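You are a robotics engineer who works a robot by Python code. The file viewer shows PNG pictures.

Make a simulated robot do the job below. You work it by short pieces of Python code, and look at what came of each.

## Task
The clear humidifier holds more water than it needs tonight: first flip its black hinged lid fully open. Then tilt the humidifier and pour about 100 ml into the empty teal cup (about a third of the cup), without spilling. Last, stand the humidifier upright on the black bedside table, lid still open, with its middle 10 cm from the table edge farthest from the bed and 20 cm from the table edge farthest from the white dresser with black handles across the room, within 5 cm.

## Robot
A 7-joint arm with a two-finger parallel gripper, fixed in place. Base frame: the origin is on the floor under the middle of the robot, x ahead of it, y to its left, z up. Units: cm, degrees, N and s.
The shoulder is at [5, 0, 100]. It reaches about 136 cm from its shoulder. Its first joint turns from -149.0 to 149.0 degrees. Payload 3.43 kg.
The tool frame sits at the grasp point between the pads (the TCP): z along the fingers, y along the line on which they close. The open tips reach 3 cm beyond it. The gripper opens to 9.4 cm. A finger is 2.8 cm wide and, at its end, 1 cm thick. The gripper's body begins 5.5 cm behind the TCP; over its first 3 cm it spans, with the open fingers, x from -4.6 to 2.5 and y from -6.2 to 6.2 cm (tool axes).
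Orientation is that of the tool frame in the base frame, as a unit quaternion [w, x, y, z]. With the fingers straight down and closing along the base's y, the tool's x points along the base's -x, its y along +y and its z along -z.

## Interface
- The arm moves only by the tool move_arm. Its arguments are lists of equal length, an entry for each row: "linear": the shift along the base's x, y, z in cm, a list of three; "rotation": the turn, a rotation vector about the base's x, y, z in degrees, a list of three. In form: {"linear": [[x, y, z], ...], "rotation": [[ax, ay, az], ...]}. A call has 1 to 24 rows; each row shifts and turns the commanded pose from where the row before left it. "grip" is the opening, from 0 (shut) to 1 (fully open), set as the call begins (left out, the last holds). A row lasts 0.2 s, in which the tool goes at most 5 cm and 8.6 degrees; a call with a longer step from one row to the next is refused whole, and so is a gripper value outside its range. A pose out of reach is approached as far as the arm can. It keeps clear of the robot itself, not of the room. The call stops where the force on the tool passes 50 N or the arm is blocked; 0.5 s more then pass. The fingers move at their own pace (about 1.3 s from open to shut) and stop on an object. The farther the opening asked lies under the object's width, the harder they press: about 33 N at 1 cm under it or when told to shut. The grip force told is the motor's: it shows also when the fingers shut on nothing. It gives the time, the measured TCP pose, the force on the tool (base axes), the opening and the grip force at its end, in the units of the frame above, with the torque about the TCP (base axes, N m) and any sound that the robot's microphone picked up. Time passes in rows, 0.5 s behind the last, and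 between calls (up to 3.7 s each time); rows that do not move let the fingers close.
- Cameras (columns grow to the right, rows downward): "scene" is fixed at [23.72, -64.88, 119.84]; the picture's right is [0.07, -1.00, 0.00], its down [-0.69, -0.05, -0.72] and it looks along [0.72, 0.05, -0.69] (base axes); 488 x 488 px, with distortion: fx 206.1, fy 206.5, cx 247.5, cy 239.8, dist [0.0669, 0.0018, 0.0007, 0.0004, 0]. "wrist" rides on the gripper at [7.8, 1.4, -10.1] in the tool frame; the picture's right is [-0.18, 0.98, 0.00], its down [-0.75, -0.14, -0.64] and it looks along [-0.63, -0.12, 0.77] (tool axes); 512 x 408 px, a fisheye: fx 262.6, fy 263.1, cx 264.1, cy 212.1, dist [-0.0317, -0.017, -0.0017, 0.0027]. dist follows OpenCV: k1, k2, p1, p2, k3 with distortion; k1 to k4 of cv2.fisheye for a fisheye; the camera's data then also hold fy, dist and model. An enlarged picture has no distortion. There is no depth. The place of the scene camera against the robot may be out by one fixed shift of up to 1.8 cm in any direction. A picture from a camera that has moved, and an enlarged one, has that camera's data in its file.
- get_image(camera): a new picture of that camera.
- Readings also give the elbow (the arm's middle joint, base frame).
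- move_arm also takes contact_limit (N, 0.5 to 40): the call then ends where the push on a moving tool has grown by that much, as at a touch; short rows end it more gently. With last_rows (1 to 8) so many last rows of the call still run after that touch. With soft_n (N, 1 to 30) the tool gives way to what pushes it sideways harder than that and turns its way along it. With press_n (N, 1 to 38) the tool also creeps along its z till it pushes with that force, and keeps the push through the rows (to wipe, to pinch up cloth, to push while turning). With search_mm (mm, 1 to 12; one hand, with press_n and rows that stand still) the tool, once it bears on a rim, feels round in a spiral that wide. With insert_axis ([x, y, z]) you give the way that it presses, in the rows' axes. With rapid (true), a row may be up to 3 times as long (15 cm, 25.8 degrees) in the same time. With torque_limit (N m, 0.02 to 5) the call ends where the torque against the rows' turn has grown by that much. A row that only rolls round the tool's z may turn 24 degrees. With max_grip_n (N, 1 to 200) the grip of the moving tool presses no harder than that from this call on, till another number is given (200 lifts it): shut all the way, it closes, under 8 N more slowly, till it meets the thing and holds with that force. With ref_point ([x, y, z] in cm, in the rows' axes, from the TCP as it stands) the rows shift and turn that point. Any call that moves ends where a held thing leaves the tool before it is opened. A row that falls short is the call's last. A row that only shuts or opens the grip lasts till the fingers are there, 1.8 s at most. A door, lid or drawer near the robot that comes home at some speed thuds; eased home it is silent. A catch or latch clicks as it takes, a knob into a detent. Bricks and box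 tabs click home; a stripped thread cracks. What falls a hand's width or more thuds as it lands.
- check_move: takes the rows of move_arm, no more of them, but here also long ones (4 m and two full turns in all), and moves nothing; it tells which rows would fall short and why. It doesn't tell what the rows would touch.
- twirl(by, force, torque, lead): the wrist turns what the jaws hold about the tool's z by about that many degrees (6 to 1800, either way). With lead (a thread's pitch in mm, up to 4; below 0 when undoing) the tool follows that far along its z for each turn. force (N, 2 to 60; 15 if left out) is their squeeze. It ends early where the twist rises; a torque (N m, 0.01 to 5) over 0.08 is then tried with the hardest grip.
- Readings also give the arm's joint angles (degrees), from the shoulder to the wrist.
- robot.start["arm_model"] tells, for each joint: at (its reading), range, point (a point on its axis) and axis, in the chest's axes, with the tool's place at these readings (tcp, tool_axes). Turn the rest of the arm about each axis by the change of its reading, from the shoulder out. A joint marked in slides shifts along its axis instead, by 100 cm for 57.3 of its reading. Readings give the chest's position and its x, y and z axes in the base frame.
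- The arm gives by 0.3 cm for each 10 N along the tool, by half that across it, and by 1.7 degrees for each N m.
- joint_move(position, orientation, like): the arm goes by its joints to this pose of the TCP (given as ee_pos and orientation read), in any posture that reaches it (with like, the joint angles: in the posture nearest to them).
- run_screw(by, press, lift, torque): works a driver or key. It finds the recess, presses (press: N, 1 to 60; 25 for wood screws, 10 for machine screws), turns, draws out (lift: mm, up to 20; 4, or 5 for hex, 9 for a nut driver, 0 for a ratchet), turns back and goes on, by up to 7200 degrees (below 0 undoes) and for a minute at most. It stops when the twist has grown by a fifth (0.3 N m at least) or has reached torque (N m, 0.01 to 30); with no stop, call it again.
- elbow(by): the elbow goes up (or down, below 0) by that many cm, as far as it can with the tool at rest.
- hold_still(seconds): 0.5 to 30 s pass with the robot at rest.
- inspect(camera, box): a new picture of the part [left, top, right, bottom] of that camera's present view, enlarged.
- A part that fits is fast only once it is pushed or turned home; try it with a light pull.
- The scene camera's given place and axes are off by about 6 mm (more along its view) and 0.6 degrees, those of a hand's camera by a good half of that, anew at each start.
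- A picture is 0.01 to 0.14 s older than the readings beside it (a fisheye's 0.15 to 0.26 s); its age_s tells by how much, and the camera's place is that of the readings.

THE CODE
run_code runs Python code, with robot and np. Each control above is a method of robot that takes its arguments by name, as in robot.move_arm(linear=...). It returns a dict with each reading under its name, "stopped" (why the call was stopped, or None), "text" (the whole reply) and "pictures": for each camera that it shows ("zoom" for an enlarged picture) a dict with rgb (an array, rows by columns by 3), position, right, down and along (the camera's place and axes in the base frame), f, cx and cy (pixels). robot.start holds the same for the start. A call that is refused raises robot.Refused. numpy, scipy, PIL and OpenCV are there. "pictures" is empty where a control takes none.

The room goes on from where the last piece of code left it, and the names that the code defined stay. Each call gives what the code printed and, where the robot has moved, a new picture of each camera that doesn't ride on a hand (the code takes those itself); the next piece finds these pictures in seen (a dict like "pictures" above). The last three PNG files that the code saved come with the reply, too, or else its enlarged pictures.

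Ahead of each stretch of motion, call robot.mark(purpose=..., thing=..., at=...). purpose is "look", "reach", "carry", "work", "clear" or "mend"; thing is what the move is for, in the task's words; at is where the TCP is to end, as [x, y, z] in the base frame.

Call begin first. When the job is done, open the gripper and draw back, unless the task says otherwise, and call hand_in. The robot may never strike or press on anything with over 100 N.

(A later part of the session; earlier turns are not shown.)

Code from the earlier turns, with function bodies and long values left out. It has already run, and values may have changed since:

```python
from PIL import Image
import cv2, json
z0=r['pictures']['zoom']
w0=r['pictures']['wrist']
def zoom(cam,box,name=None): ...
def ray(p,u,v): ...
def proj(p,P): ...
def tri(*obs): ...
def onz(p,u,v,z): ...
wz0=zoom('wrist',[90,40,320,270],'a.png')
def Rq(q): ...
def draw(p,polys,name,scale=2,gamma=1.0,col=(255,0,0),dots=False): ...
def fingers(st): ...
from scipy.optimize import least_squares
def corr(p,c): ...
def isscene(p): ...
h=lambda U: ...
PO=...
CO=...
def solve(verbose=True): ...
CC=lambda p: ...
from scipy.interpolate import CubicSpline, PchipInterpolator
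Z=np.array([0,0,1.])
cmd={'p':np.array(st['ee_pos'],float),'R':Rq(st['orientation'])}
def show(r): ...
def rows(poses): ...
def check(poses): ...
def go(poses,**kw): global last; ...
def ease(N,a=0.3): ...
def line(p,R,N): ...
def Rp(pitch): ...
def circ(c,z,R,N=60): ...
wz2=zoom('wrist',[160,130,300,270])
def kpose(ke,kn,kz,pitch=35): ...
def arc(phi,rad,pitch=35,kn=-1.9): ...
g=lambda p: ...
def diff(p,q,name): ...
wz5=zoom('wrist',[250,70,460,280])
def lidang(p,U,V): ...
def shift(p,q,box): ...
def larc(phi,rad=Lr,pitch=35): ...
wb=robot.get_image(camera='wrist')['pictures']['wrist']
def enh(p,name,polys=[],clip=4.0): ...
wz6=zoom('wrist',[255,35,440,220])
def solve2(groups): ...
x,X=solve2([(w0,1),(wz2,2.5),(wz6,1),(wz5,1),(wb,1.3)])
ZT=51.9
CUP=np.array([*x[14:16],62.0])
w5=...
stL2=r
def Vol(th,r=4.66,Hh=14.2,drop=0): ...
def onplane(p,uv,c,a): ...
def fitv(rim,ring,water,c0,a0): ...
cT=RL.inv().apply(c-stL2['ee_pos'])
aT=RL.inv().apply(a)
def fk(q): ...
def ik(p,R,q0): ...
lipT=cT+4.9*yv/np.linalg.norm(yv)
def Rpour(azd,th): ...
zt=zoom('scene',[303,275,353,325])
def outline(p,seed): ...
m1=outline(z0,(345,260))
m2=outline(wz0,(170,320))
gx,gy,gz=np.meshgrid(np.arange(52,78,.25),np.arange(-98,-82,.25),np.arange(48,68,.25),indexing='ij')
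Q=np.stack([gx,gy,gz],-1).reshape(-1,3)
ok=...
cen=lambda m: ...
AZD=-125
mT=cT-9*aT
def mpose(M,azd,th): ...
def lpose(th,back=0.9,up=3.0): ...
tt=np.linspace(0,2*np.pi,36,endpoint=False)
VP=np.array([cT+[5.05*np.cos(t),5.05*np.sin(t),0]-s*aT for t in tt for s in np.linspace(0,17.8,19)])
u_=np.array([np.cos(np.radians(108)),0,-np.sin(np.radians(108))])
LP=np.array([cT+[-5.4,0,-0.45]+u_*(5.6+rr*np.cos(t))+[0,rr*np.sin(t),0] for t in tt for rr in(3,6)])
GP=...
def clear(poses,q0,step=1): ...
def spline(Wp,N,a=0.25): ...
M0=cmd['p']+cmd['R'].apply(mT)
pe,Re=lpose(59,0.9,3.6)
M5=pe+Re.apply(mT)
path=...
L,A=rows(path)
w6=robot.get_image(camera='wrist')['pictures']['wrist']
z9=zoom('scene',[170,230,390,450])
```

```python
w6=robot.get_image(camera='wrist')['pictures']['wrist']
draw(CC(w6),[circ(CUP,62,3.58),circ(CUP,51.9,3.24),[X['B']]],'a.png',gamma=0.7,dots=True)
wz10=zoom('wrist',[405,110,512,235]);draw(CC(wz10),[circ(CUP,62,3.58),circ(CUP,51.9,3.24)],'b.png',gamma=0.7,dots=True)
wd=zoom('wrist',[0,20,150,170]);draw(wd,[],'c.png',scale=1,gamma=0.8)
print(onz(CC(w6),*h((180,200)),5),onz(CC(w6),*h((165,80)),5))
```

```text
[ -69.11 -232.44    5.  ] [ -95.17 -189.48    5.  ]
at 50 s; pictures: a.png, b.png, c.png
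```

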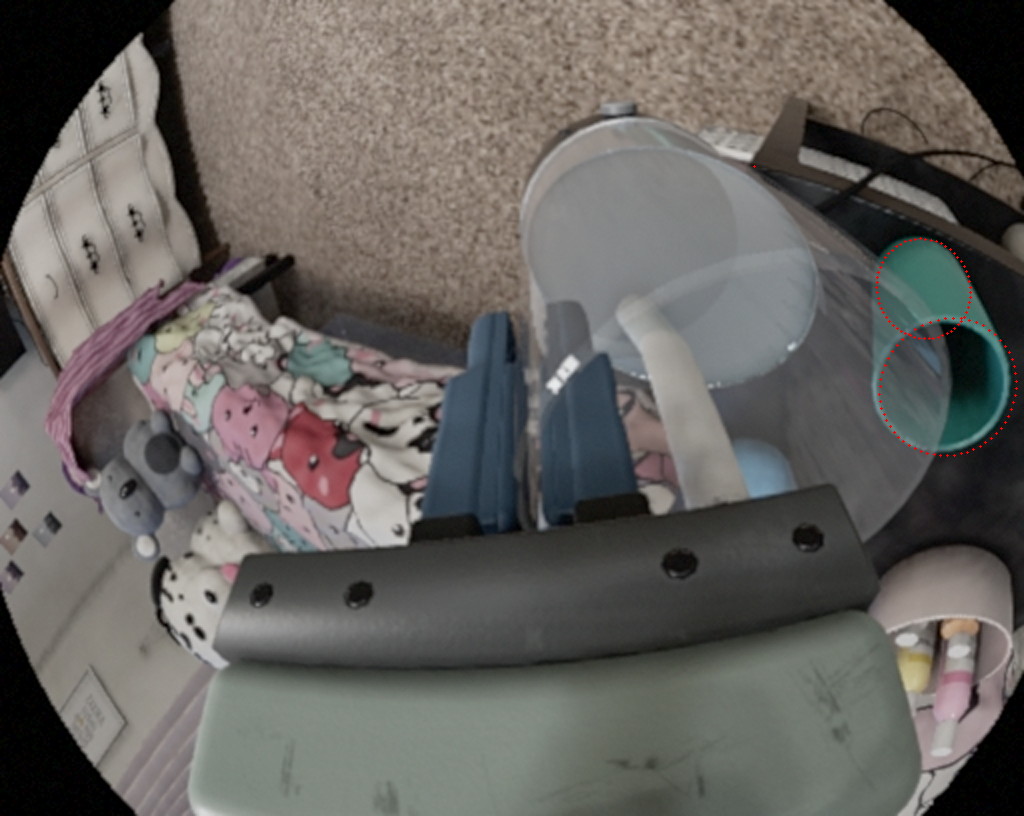

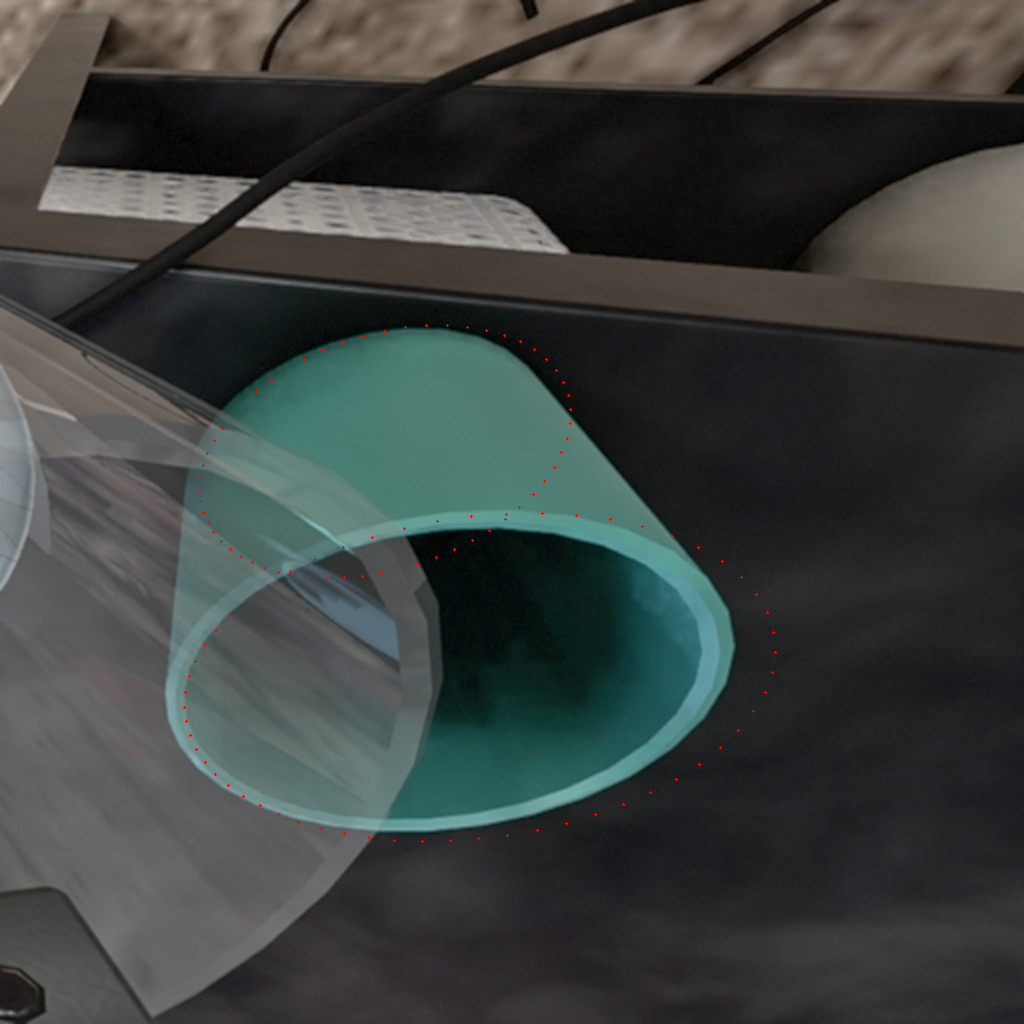

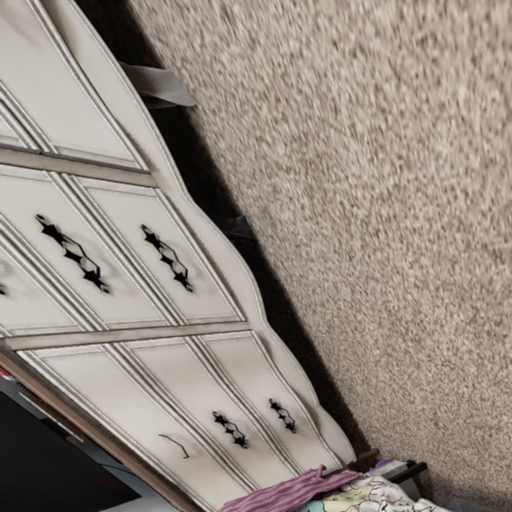

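```python
CO['rim'][1].append((wz10,[(166,700),(190,628),(270,566),(400,518),(520,510),(640,536),(715,590),(734,645),(690,738),(580,800),(430,832),(280,815),(200,770)]))
CO['cbot'][1].append((wz10,[(250,388),(330,345),(430,328),(500,346)]))
PO['B'].append((w6,751,165))
x,X=solve2([(w0,1),(wz2,2.5),(wz6,1),(wz5,1),(wb,1.3),(w6,1)]);cs,cw=x[:6],x[6:12]
m_=17+3*len(PO)+2*list(CO).index('rim');CUP=np.array([*x[14:16],x[m_]]);print(CUP)
Ma=cmd['p']+cmd['R'].apply(mT);pe,Re=lpose(60,0.9,3.5);M5=pe+Re.apply(mT)
path=[mpose(Ma+(M5-Ma)*s+Z*1.6*s*(1-s),AZD,30+30*s) for s in ease(16,0.45)]
clear(path,last['joint angles'],3)
```

```text
cost 52.65816080707975 398
cs [-0.16 -0.15  0.04 -0.27 -0.41 -0.11] cw [-0.07 -0.17  0.01 -0.21 -0.24  0.21]
[[-0.   -0.06  0.03  0.05  0.04 -0.07]
 [-0.01  0.08 -0.3   0.07 -0.54  0.54]
 [-0.09 -0.07  0.05  0.03 -0.2   0.07]
 [-0.04  0.05 -0.04 -0.08 -0.02 -0.07]
 [ 0.01  0.06  0.07 -0.1   0.01  0.12]
 [ 0.    0.04 -0.06 -0.03  0.04 -0.04]]
hum [ 74.22 -55.67] cup [ 53.06 -71.46] zt 51.80680686764516 sd [0.11 0.08 0.11 0.09 0.19]
A [ 72.68 -46.26  51.79]
B [ 41.91 -77.02  51.81]
C [  71.9  -107.08   51.8 ]
nozzle [ 76.14 -53.38  71.39]
t1 [ 68.7  -59.28  70.74]
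t2 [ 71.62 -61.78  70.76]
red [  70.51 -100.05   54.32]
blue [ 72.45 -98.16  54.23]
pink [ 86.89 -75.27  67.31]
hinge [ 75.68 -49.71  70.14]
button [ 70.69 -59.9   53.54]
t1b [ 68.81 -59.3   70.27]
yel [ 85.23 -79.83  63.86]
org [ 81.42 -74.61  59.71]
wh [ 80.27 -79.82  58.33]
key [ 78.62 -92.2   53.71]
wick [ 76.28 -53.22  67.99]
D [103.01 -76.55  51.81]
lid [71.19  5.12]
ring [55.19  5.05]
bot [51.89  4.96]
water [60.02  4.67]
rim [61.77  3.61]
cbot [51.79  3.29]
trim [69.7   4.97]
[ 53.06 -71.46  61.77]
0 cup 5.2 toy 11.1 bowl 21.9 table 4.3 [ 59.  84.  10.   9. -29. -73. -18.]
3 cup 4.9 toy 10.7 bowl 20.8 table 4.4 [ 58.  83.  10.   9. -33. -72. -16.]
6 cup 4.1 toy 9.9 bowl 18.3 table 4.4 [ 55.  82.  10.   9. -41. -71. -10.]
9 cup 2.8 toy 8.7 bowl 15.2 table 4.3 [ 53.  80.  10.   9. -53. -70.  -3.]
12 cup 1.7 toy 7.8 bowl 13.3 table 4.3 [ 51.  78.  10.  10. -60. -70.   2.]
15 cup 1.3 toy 7.4 bowl 12.7 table 4.3 [ 50.  78.  10.  10. -62. -71.   3.]
at 50 s; pictures: none, as the robot has not moved
```

```python
robot.mark(purpose='work',thing='tilt the humidifier over the teal cup',at=[float(v) for v in path[-1][0]])
r=go(path)
r=robot.hold_still(seconds=6.0);show(r);st60=r
def state(r):
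    R=Rq(r['orientation']);p=np.array(r['ee_pos']);a=R.apply(aT);l=p+R.apply(lipT)-CUP;d=Rpour(AZD,0)[1]
    print('tilt %.2f lip back %.2f side %.2f up %.2f'%(np.degrees(np.arccos(a[2])),l@d,l@np.cross(d,Z),l[2]));return p+R.apply(cT),a
state(r)
w7=robot.get_image(camera='wrist')['pictures']['wrist'];diff(w5,w7,'a.png')
zA=zoom('scene',[245,285,355,395]);enh(zA,'b.png',[],2.0)
wA=zoom('wrist',[250,50,512,312]);enh(wA,'c.png',[],2.0)
```

```text
t 53.4 pos [48.21, -78.07, 71.83] F [-0.2, 0.2, -6.9] T [0.45, -0.1, 0.01] open 0.87 33.3 J [50.3, 77.7, 10.4, 9.8, -61.9, -70.9, 3.5] stop None []
t 59.4 pos [48.2, -78.08, 71.84] F [0.1, 1.3, -6.7] T [0.43, -0.1, -0.03] open 0.87 32.9 J [50.3, 77.7, 10.4, 9.8, -61.9, -70.9, 3.4] stop None [('mean force', [-0.22, 1.02, -7.33])]
tilt 59.41 lip back 0.81 side 0.01 up 3.54
at 59 s; pictures: scene, a.png, b.png, c.png
```

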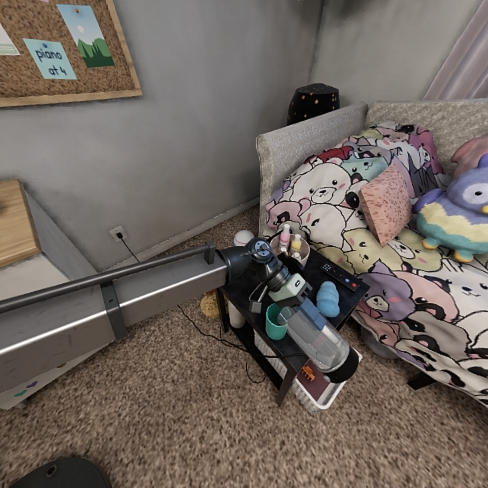

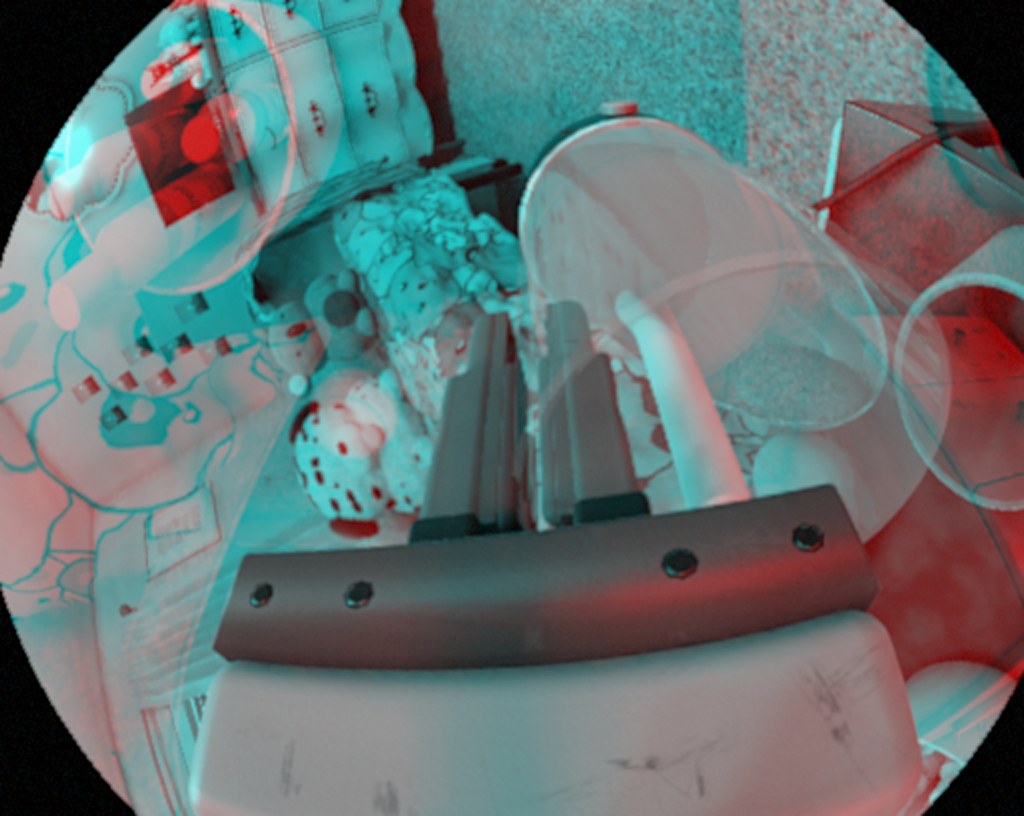

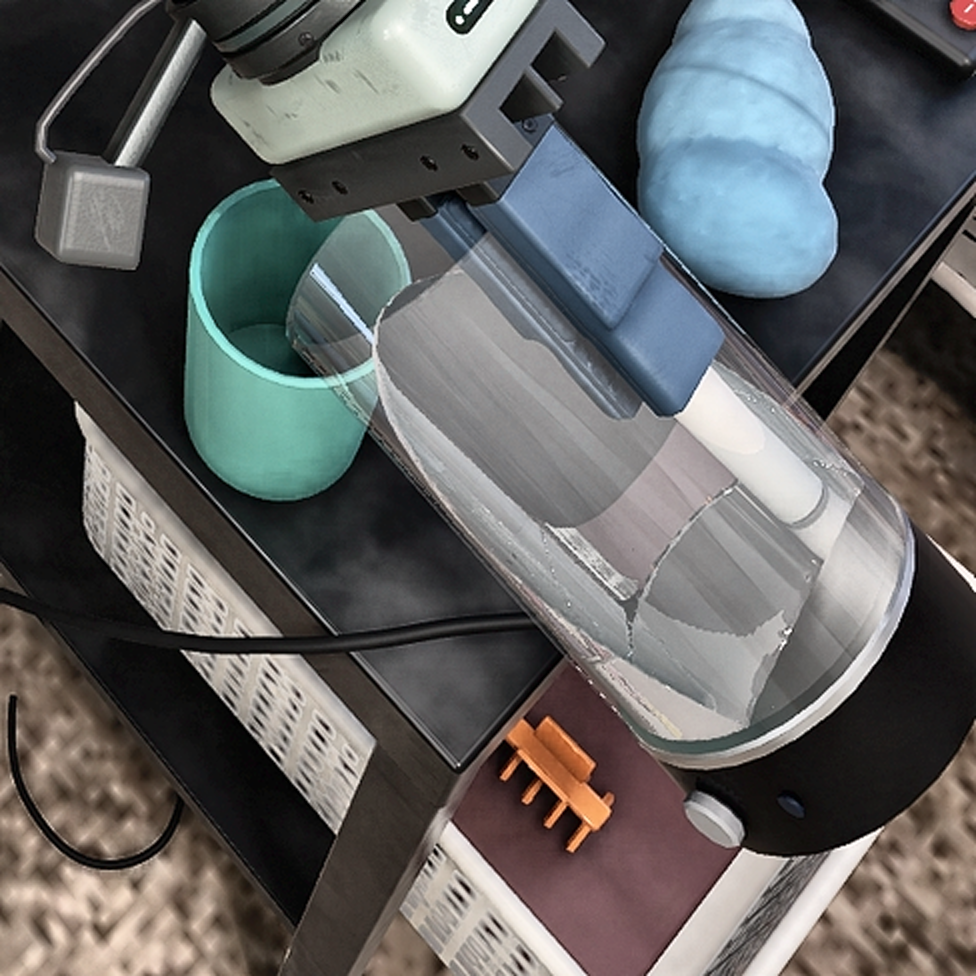

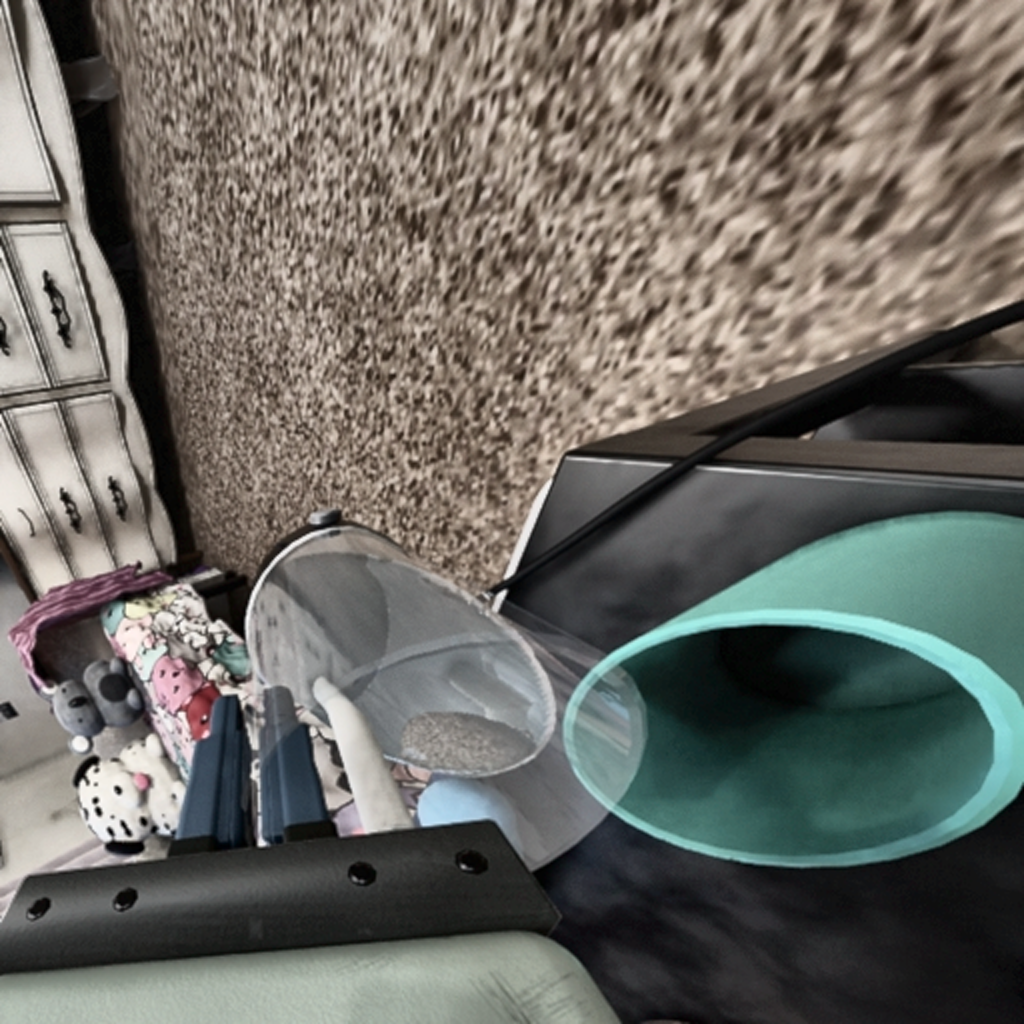

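```python
c,a=state(st60)
def wlevel(obs,c,a,R=4.66):
    out=[]
    for p,L in obs:
        for uv in L:
            f=lambda z:(lambda Q:np.linalg.norm(Q-a*(Q@a))-R)(onz(CC(p),*h(uv),z[0])-c)
            s=least_squares(f,[c[2]-5.5]);out.append((round(s.x[0],2),round(float(s.fun[0]),2)))
    return out
lv=wlevel([(wA,[(554,715),(540,665),(540,752),(480,777),(400,765)]),(zA,[(374,345),(385,305),(420,280)])],c,a);print(lv)
th=np.degrees(np.arccos(a[2]));zl=c[2]-4.66*np.sin(np.radians(th));zw=np.median([v[0] for v in lv]);print('lip z',zl,'drop',zl-zw)
from scipy.optimize import brentq
for Hh in(13,13.5,14,14.2,14.46,15,17.3):
    V0=np.pi*4.66**2*(Hh-9.62);V1=Vol(th,4.66,Hh,zl-zw)
    print(Hh,round(V0),round(V1),[round(brentq(lambda t:Vol(t,4.66,Hh)-(V-dv),50,89),1) for V in(V0,V1) for dv in(0,100)])
zc1=zoom('scene',[255,295,305,345])
enh(zc1,'a.png',[circ(CUP,61.77,3.6)]+[circ(CUP,52.3+k,2.97+0.033*k) for k in(0,2,3.5)],2.0)
enh(zA,'b.png',[c+Rq(st60['orientation']).apply([[4.95*np.cos(t),4.95*np.sin(t),0] for t in tt]),c-14.46*a+Rq(st60['orientation']).apply([[5.04*np.cos(t),5.04*np.sin(t),0] for t in tt])],2.0)
```

```text
tilt 59.41 lip back 0.81 side 0.01 up 3.54
[(np.float64(64.41), 0.0), (np.float64(64.67), -0.0), (np.float64(64.33), 0.0), (np.float64(64.32), -0.0), (np.float64(64.38), 0.0), (np.float64(64.41), 0.0), (np.float64(64.33), -0.0), (np.float64(64.25), 0.0)]
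lip z 65.51586289816812 drop 1.1608628981681335
13 231 233 [67.4, 74.6, 67.2, 74.4]
13.5 265 258 [66.6, 73.1, 67.0, 73.5]
14 299 285 [65.9, 71.8, 66.7, 72.7]
14.2 312 296 [65.7, 71.4, 66.6, 72.4]
14.46 330 310 [65.5, 70.9, 66.5, 72.1]
15 367 341 [65.1, 70.1, 66.3, 71.4]
17.3 524 487 [64.3, 68.0, 65.6, 69.4]
at 59 s; pictures: a.png, b.png
```

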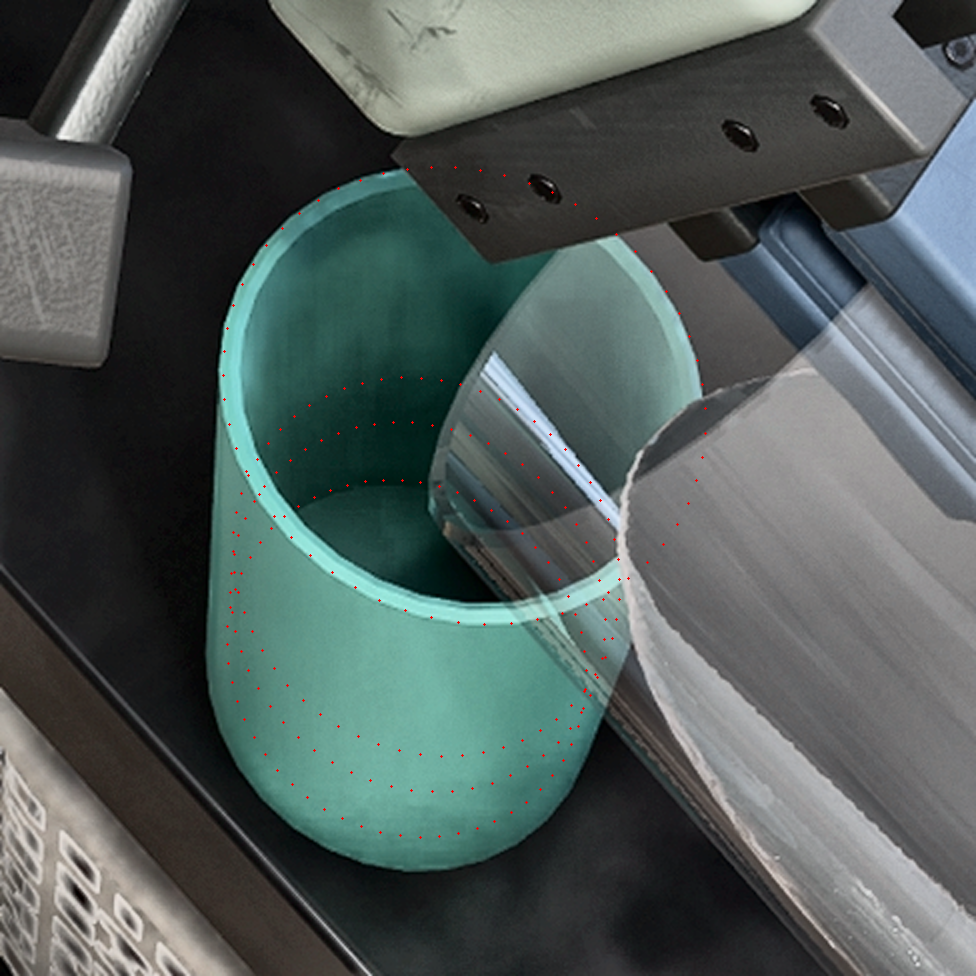

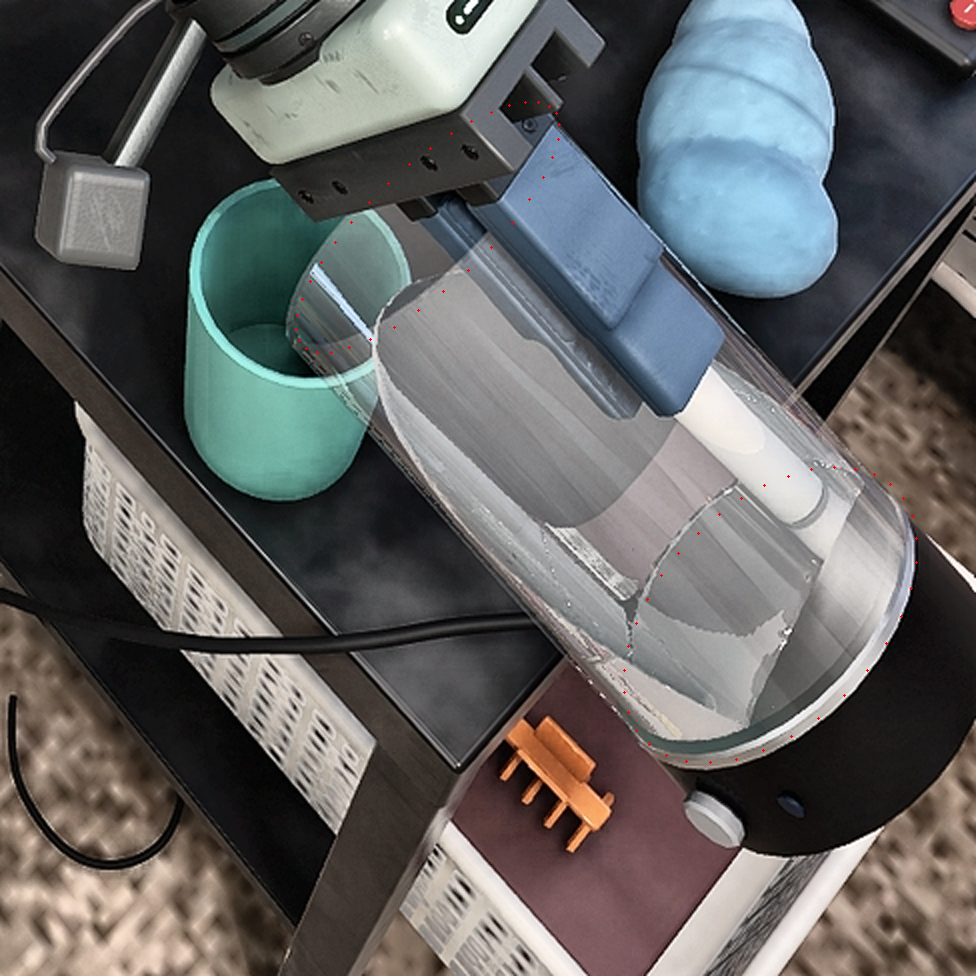

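```python
upf=lambda t:float(np.interp(t,[60,66,72,78],[3.5,2.8,2.3,2.1]))
ths=[60.5,61.4,62.4,63.4,64.3,65.1,65.7]+list(np.arange(66.2,71.8,0.5))+[72]
path=[lpose(t,0.9,upf(t)) for t in ths]
robot.mark(purpose='work',thing='pour 100 ml from the humidifier into the teal cup',at=[float(v) for v in path[-1][0]])
r=go(path);state(r)
za1=zoom('scene',[255,295,305,345]);wa1=robot.get_image(camera='wrist')['pictures']['wrist']
r=robot.hold_still(seconds=1.5);show(r)
za2=zoom('scene',[255,295,305,345])
LV=[circ(CUP,52.2+k,2.97+0.033*k) for k in(0,2,3.45)]
enh(za1,'a.png',LV,2.0);draw(wa1,[],'b.png',gamma=0.7);enh(za2,'c.png',LV,2.0)
```

```text
t 63.7 pos [49.11, -76.95, 72.03] F [0.0, 0.7, -7.8] T [0.48, -0.19, -0.04] open 0.87 32.8 J [48.1, 75.2, 10.4, 9.8, -75.0, -73.1, 10.4] stop None []
tilt 71.55 lip back 0.90 side -0.04 up 2.32
t 65.5 pos [49.12, -76.94, 72.04] F [0.3, 0.5, -7.8] T [0.53, -0.17, -0.02] open 0.87 32.9 J [48.1, 75.2, 10.4, 9.8, -75.2, -73.2, 10.5] stop None [('mean force', [0.1, 1.12, -6.97])]
at 66 s; pictures: scene, a.png, b.png, c.png
```

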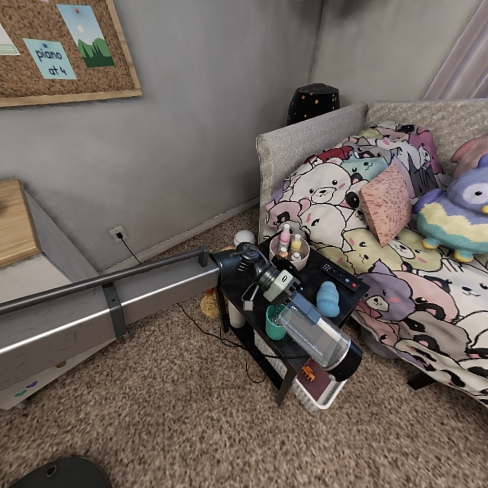

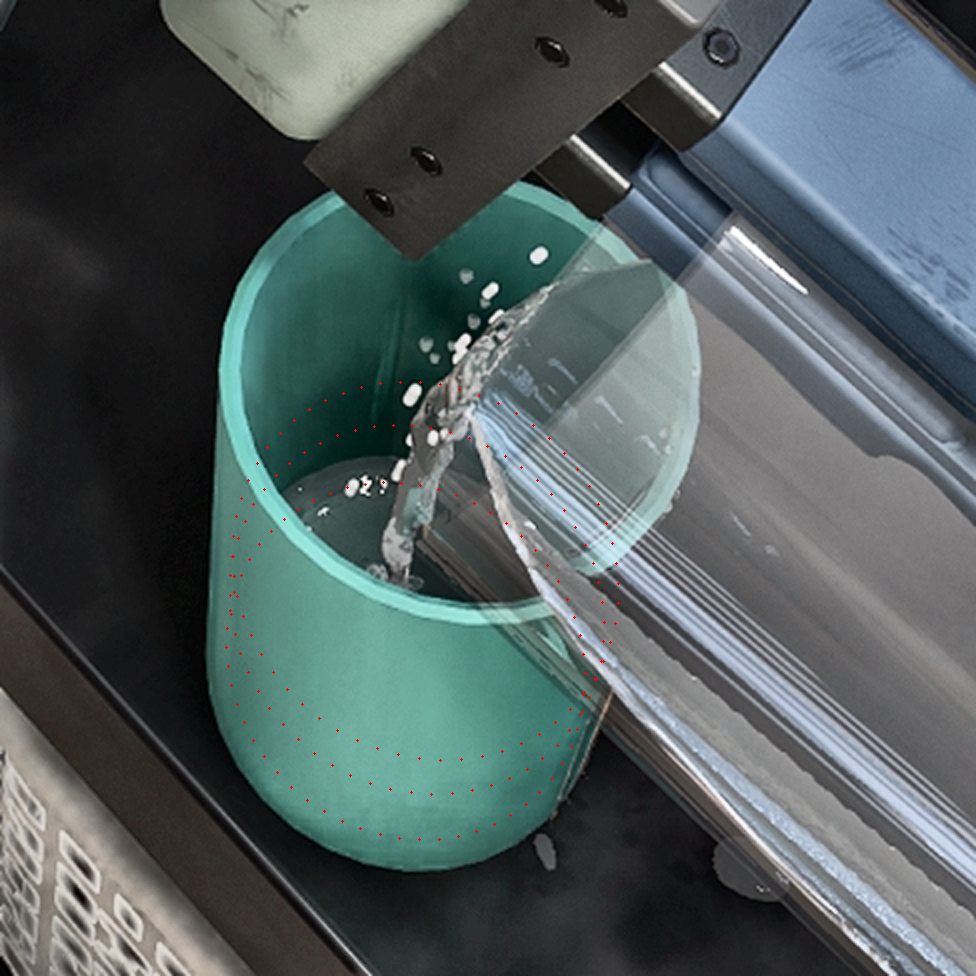

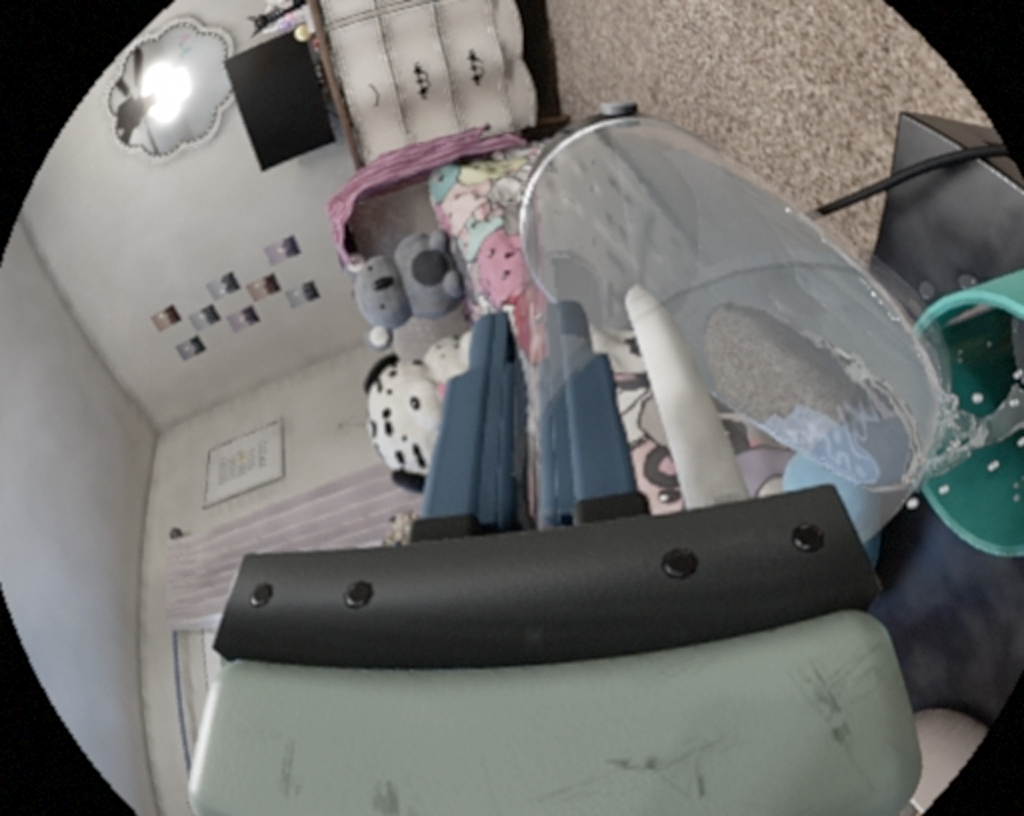

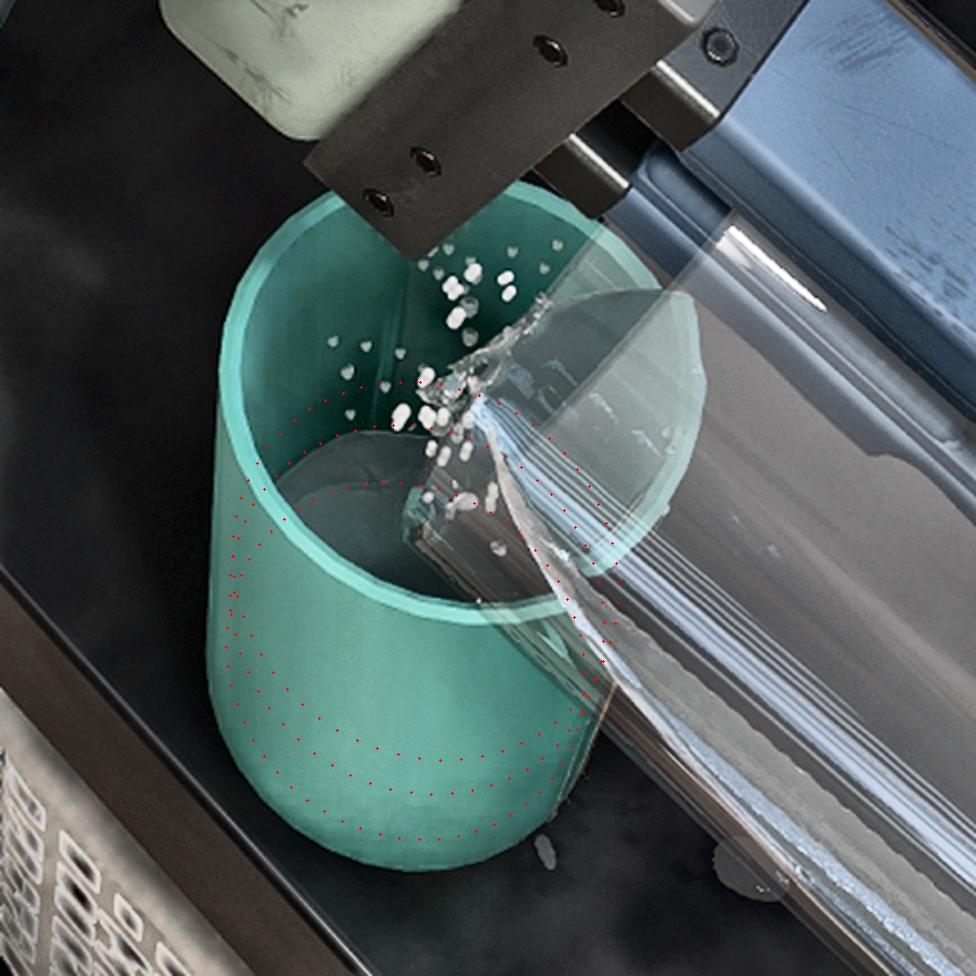

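```python
def level(p):
    q=CC(p);im=cv2.GaussianBlur(p['rgb'].astype(np.float32),(0,0),1.0);S=(im[...,1]-im[...,0])/(im[...,1]+im[...,0]+5);best=[]
    t=np.radians(np.linspace(-5,40,30))
    for k in np.arange(0.4,5.5,0.03):
        f=lambda kk:np.round(proj(q,np.stack([CUP[0]+(2.97+.033*kk)*np.cos(t),CUP[1]+(2.97+.033*kk)*np.sin(t),52.2+kk+0*t],1))).astype(int)
        u,v=f(k+.13),f(k-.13);best.append((float(np.mean(np.clip(S[u[:,1],u[:,0]]-S[v[:,1],v[:,0]],-.1,.4))),k))
    return max(best)[::-1]
Vc=lambda k:np.pi*k*(2.99+0.0165*k)**2
l1,l2=level(za1),level(za2)
r=robot.inspect(camera='scene',box=[255,295,305,345]);za3=r['pictures']['zoom'];l3=level(za3)
P0=Vc(l3[0]) if 1.8<l3[0]<3.3 else 69.
def sim(ths,P0):
    P=P0;T=np.arange(len(ths)+1)*0.2
    for t in np.arange(0,T[-1],0.01):
        E=max(87,P0+10)+15.5*(np.interp(t,T,[72]+ths)-72)-P;P+=0.0066*max(E,0)**2*0.01
    return P
opts=[]
for top in(74.5,75,75.25,75.5):
    for nh in range(0,14):
        ths=[72+(top-72)*s for s in(0.35,0.75,1)]+[top]*nh+[top-3,68,63.5,60,58];opts.append((abs(sim(ths,P0)-100)+(75.5-top)*2,ths))
ths=min(opts)[1]
path=[lpose(t,b,3.5/np.tan(np.radians(t))+1.05) for t,b in zip(ths,[0.65,0.3,0.1]+[0.05]*30)]
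robot.mark(purpose='work',thing='pour 100 ml from the humidifier into the teal cup',at=[float(v) for v in path[-1][0]])
r=go(path);state(r)
print(l1,l2,l3,P0,ths,sim(ths,P0))
r=robot.hold_still(seconds=4.0);show(r)
za4=zoom('scene',[255,295,305,345]);l4=level(za4);print(l4,Vc(l4[0]))
enh(za3,'a.png',LV,2.0);enh(za4,'b.png',LV,2.0)
zB=zoom('scene',[245,285,355,395]);enh(zB,'c.png',[],2.0)
```

```text
t 73.0 pos [48.38, -77.63, 71.4] F [-0.1, 1.1, -5.6] T [0.28, -0.1, -0.02] open 0.87 33.5 J [50.1, 77.7, 10.3, 9.7, -60.3, -70.8, 3.0] stop None []
tilt 58.02 lip back 0.18 side 0.15 up 3.28
(np.float64(1.0600000000000005), 0.291667640209198) (np.float64(1.9600000000000013), 0.2198154479265213) (np.float64(2.5000000000000018), 0.2670172154903412) 72.16612616608006 [73.1375, 74.4375, 75.25, 75.25, 75.25, 75.25, 75.25, 75.25, 75.25, 75.25, 72.25, 68, 63.5, 60, 58] 100.01902468125175
t 77.0 pos [48.39, -77.63, 71.41] F [0.3, 0.6, -5.9] T [0.28, -0.08, 0.0] open 0.87 32.8 J [50.1, 77.7, 10.3, 9.7, -60.3, -70.8, 3.0] stop None [('mean force', [-0.23, 0.08, -6.24])]
(np.float64(3.970000000000003), 0.3032088279724121) 116.44112075912241
at 77 s; pictures: scene, a.png, b.png, c.png
```

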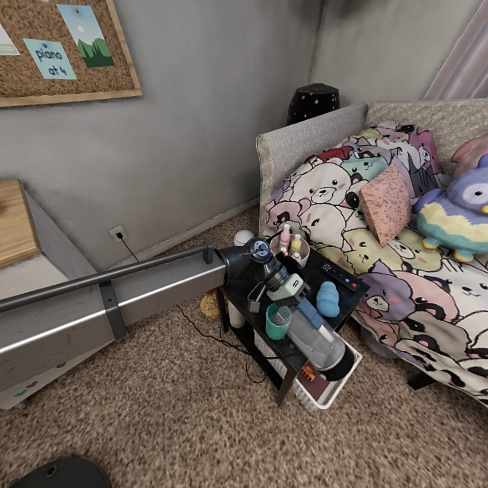

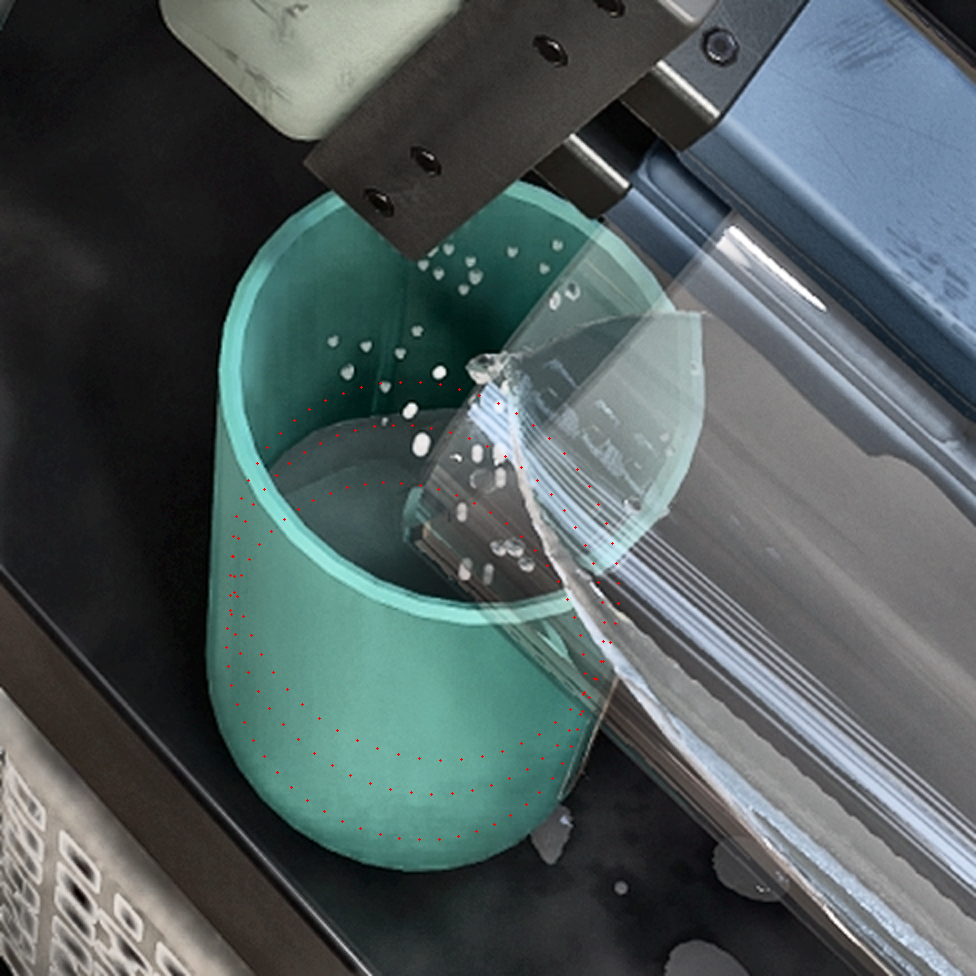

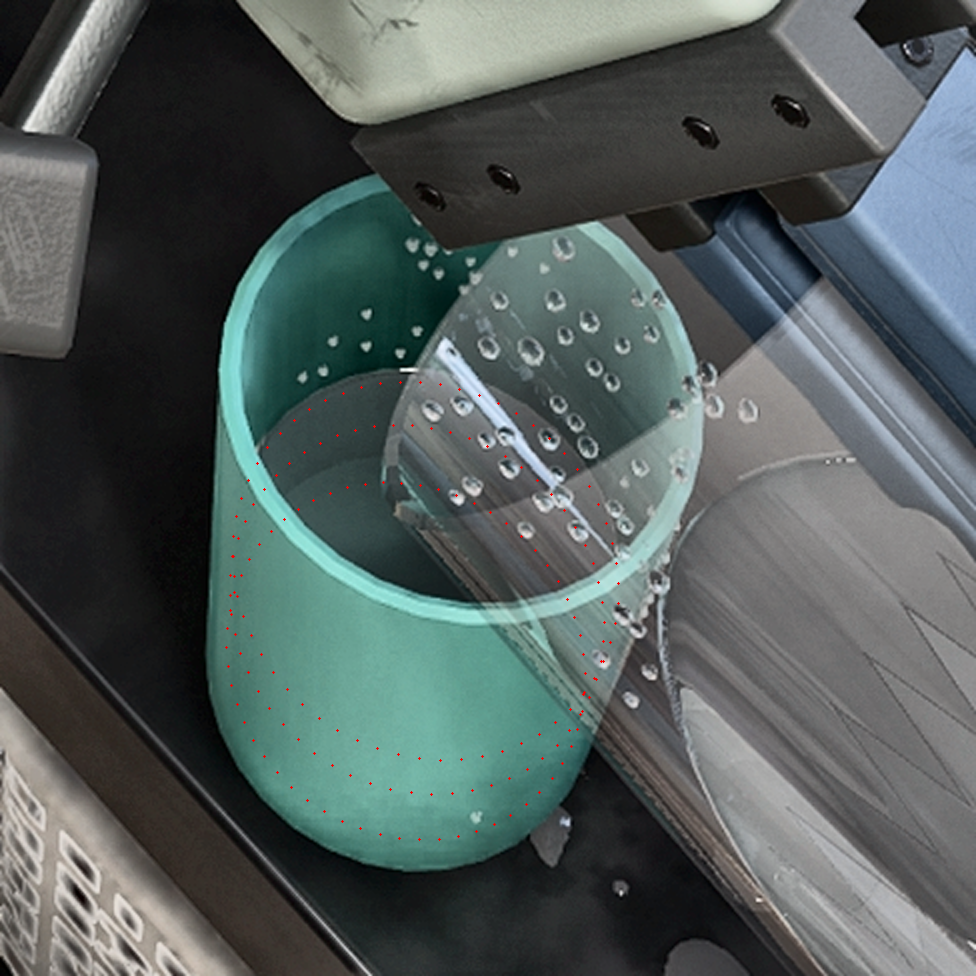

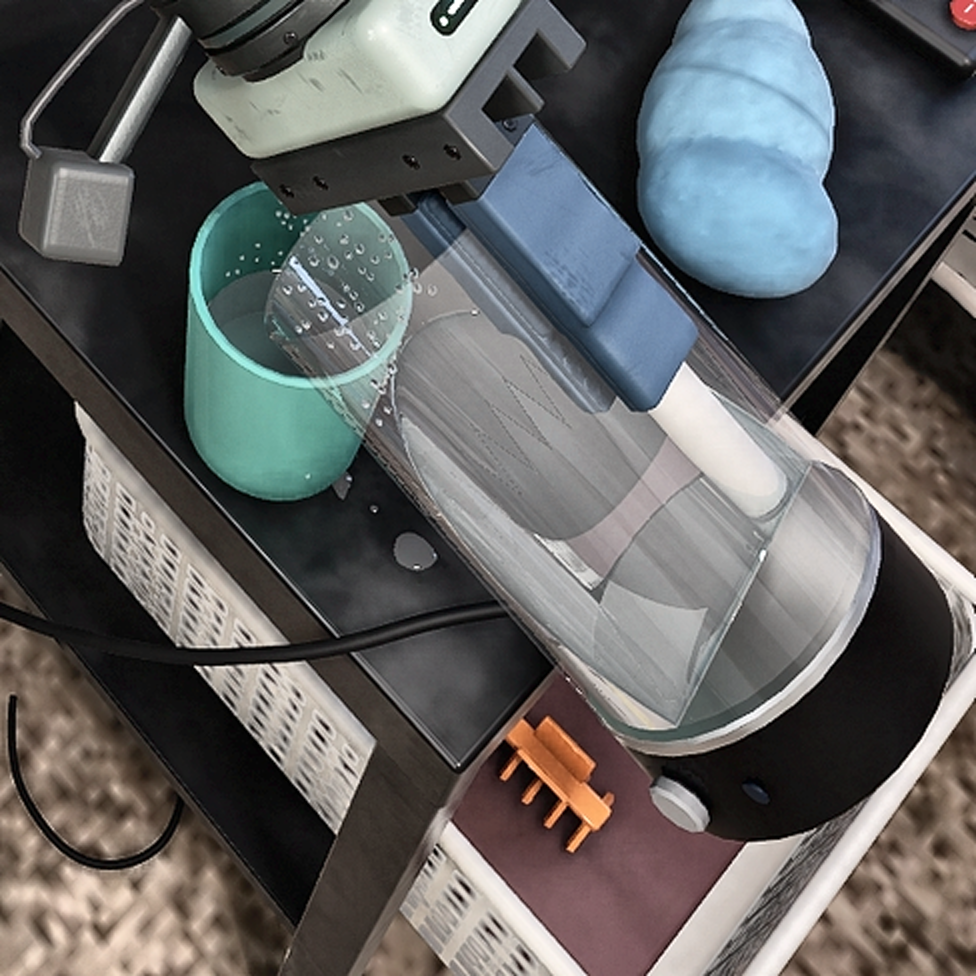

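```python
uAB=X['B']-X['A'];uAB[2]=0;uAB/=np.linalg.norm(uAB);uAD=X['D']-X['A'];uAD[2]=0;uAD/=np.linalg.norm(uAD)
T=X['A']+20*uAB+10*uAD;print(T)
Ma=cmd['p']+cmd['R'].apply(mT);print(Ma)
path=spline([[*Ma,AZD,58],[43.6,-78.2,66.5,-124,39],[41.2,-70.5,66.6,-113,16],[46,-60.8,66.2,-92,2],[56,-58.5,65.6,-72,0],[63.6,-64,64.2,-58,0],[T[0],T[1],62.2,-55,0]],24,0.25)
clear(path,last['joint angles']);check(path)
```

```text
[ 65.61 -67.47  51.79]
[ 47.13 -79.86  64.35]
0 cup 0.7 toy 7.1 bowl 12.7 table 3.5 [ 50.  78.  10.  10. -59. -71.   2.]
1 cup 1.0 toy 7.4 bowl 13.2 table 3.6 [ 51.  78.  10.  10. -58. -71.   1.]
2 cup 1.6 toy 7.9 bowl 14.2 table 3.7 [ 52.  79.  10.   9. -54. -70.  -1.]
3 cup 2.4 toy 8.6 bowl 15.6 table 4.0 [ 53.  80.  10.   9. -50. -70.  -4.]
4 cup 3.3 toy 9.4 bowl 17.4 table 4.3 [ 54.  81.  10.   9. -45. -70.  -8.]
5 cup 4.1 toy 10.4 bowl 19.6 table 4.6 [ 56.  83.  10.   9. -38. -71. -13.]
6 cup 4.5 toy 11.5 bowl 22.1 table 4.7 [ 58.  84.   9.   9. -31. -71. -18.]
7 cup 4.4 toy 12.5 bowl 24.5 table 4.8 [ 59.  84.   9.   8. -24. -72. -24.]
8 cup 4.1 toy 13.8 bowl 26.6 table 4.8 [ 61.  85.   9.   8. -18. -73. -30.]
9 cup 3.7 toy 15.3 bowl 28.4 table 4.8 [ 61.  85.   8.   8. -13. -75. -36.]
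10 cup 3.5 toy 16.9 bowl 29.7 table 5.0 [ 61.  85.   8.   7.  -9. -77. -41.]
11 cup 3.4 toy 18.5 bowl 29.5 table 5.1 [ 61.  85.   8.   7.  -5. -79. -47.]
12 cup 3.6 toy 20.0 bowl 28.8 table 5.3 [ 60.  84.   8.   7.  -2. -81. -52.]
13 cup 4.0 toy 21.1 bowl 27.1 table 5.3 [ 57.  84.   8.   7.  -1. -83. -56.]
14 cup 4.3 toy 21.6 bowl 24.0 table 5.2 [ 55.  84.   8.   7.  -0. -83. -60.]
15 cup 4.5 toy 21.5 bowl 20.4 table 5.1 [ 52.  84.   9.   8.  -0. -84. -64.]
16 cup 4.6 toy 20.8 bowl 16.9 table 4.9 [ 50.  84.  10.   9.   0. -84. -68.]
17 cup 4.5 toy 19.3 bowl 13.7 table 4.7 [ 49.  84.  10.  10.   0. -84. -72.]
18 cup 4.3 toy 17.5 bowl 11.0 table 4.3 [ 48.  84.  11.  11.   0. -84. -77.]
19 cup 4.2 toy 15.8 bowl 9.0 table 3.7 [ 48.  84.  12.  11.   0. -84. -80.]
20 cup 4.3 toy 14.4 bowl 7.5 table 2.8 [ 48.  84.  13.  12.   0. -84. -82.]
21 cup 4.3 toy 13.4 bowl 6.4 table 2.1 [ 48.  83.  13.  12.   0. -83. -83.]
22 cup 4.4 toy 12.7 bowl 5.8 table 1.7 [ 48.  83.  13.  13.   0. -83. -83.]
23 cup 4.5 toy 12.4 bowl 5.7 table 1.5 [ 48.  83.  14.  13.   0. -83. -83.]
rows 24 max step 3.901319080001914 6.9362390252338795
every row is in reach
at 77 s; pictures: scene
```

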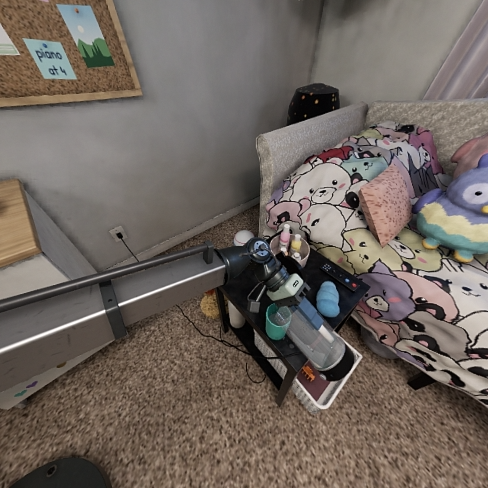

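```python
pf=path[-1][0].copy();pf[2]=66.6
robot.mark(purpose='carry',thing='humidifier to its place on the bedside table',at=[float(v) for v in pf])
r=go(path)
if not r['stopped']:
    p0=cmd['p'].copy()
    r=go([(np.array([p0[0],p0[1],z]),cmd['R']) for z in np.interp([.25,.5,.7,.82,.92,1],[0,1],[p0[2],66.5])],contact_limit=5.0)
    r=robot.hold_still(seconds=1.0);show(r);c,a=state(r);print(c,a)
w8=robot.get_image(camera='wrist')['pictures']['wrist'];diff(w5,w8,'a.png')
zC=zoom('scene',[195,200,385,390]);draw(CC(zC),[circ(T,51.8,5)],'b.png',gamma=0.6,dots=True)
```

```text
t 82.3 pos [68.13, -71.28, 68.18] F [0.4, -0.4, -6.8] T [-0.27, -0.14, -0.02] open 0.87 32.7 J [48.4, 82.9, 13.4, 12.9, -0.1, -83.1, -83.2] stop None []
t 83.8 pos [68.01, -71.27, 66.7] F [0.0, -0.1, -3.0] T [-0.11, -0.14, -0.02] open 0.87 33.1 J [48.5, 82.0, 13.5, 13.0, -0.1, -82.2, -83.2] stop None []
t 84.8 pos [68.01, -71.28, 66.7] F [0.0, 0.1, -3.2] T [-0.21, -0.16, 0.03] open 0.87 32.9 J [48.5, 82.0, 13.5, 13.0, 0.0, -82.3, -83.2] stop None [('mean force', [-0.52, -0.22, -3.68])]
tilt 0.56 lip back -12.09 side -3.40 up 8.06
[ 65.58 -67.53  69.79] [ 0.01 -0.    1.  ]
at 85 s; pictures: scene, a.png, b.png
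```

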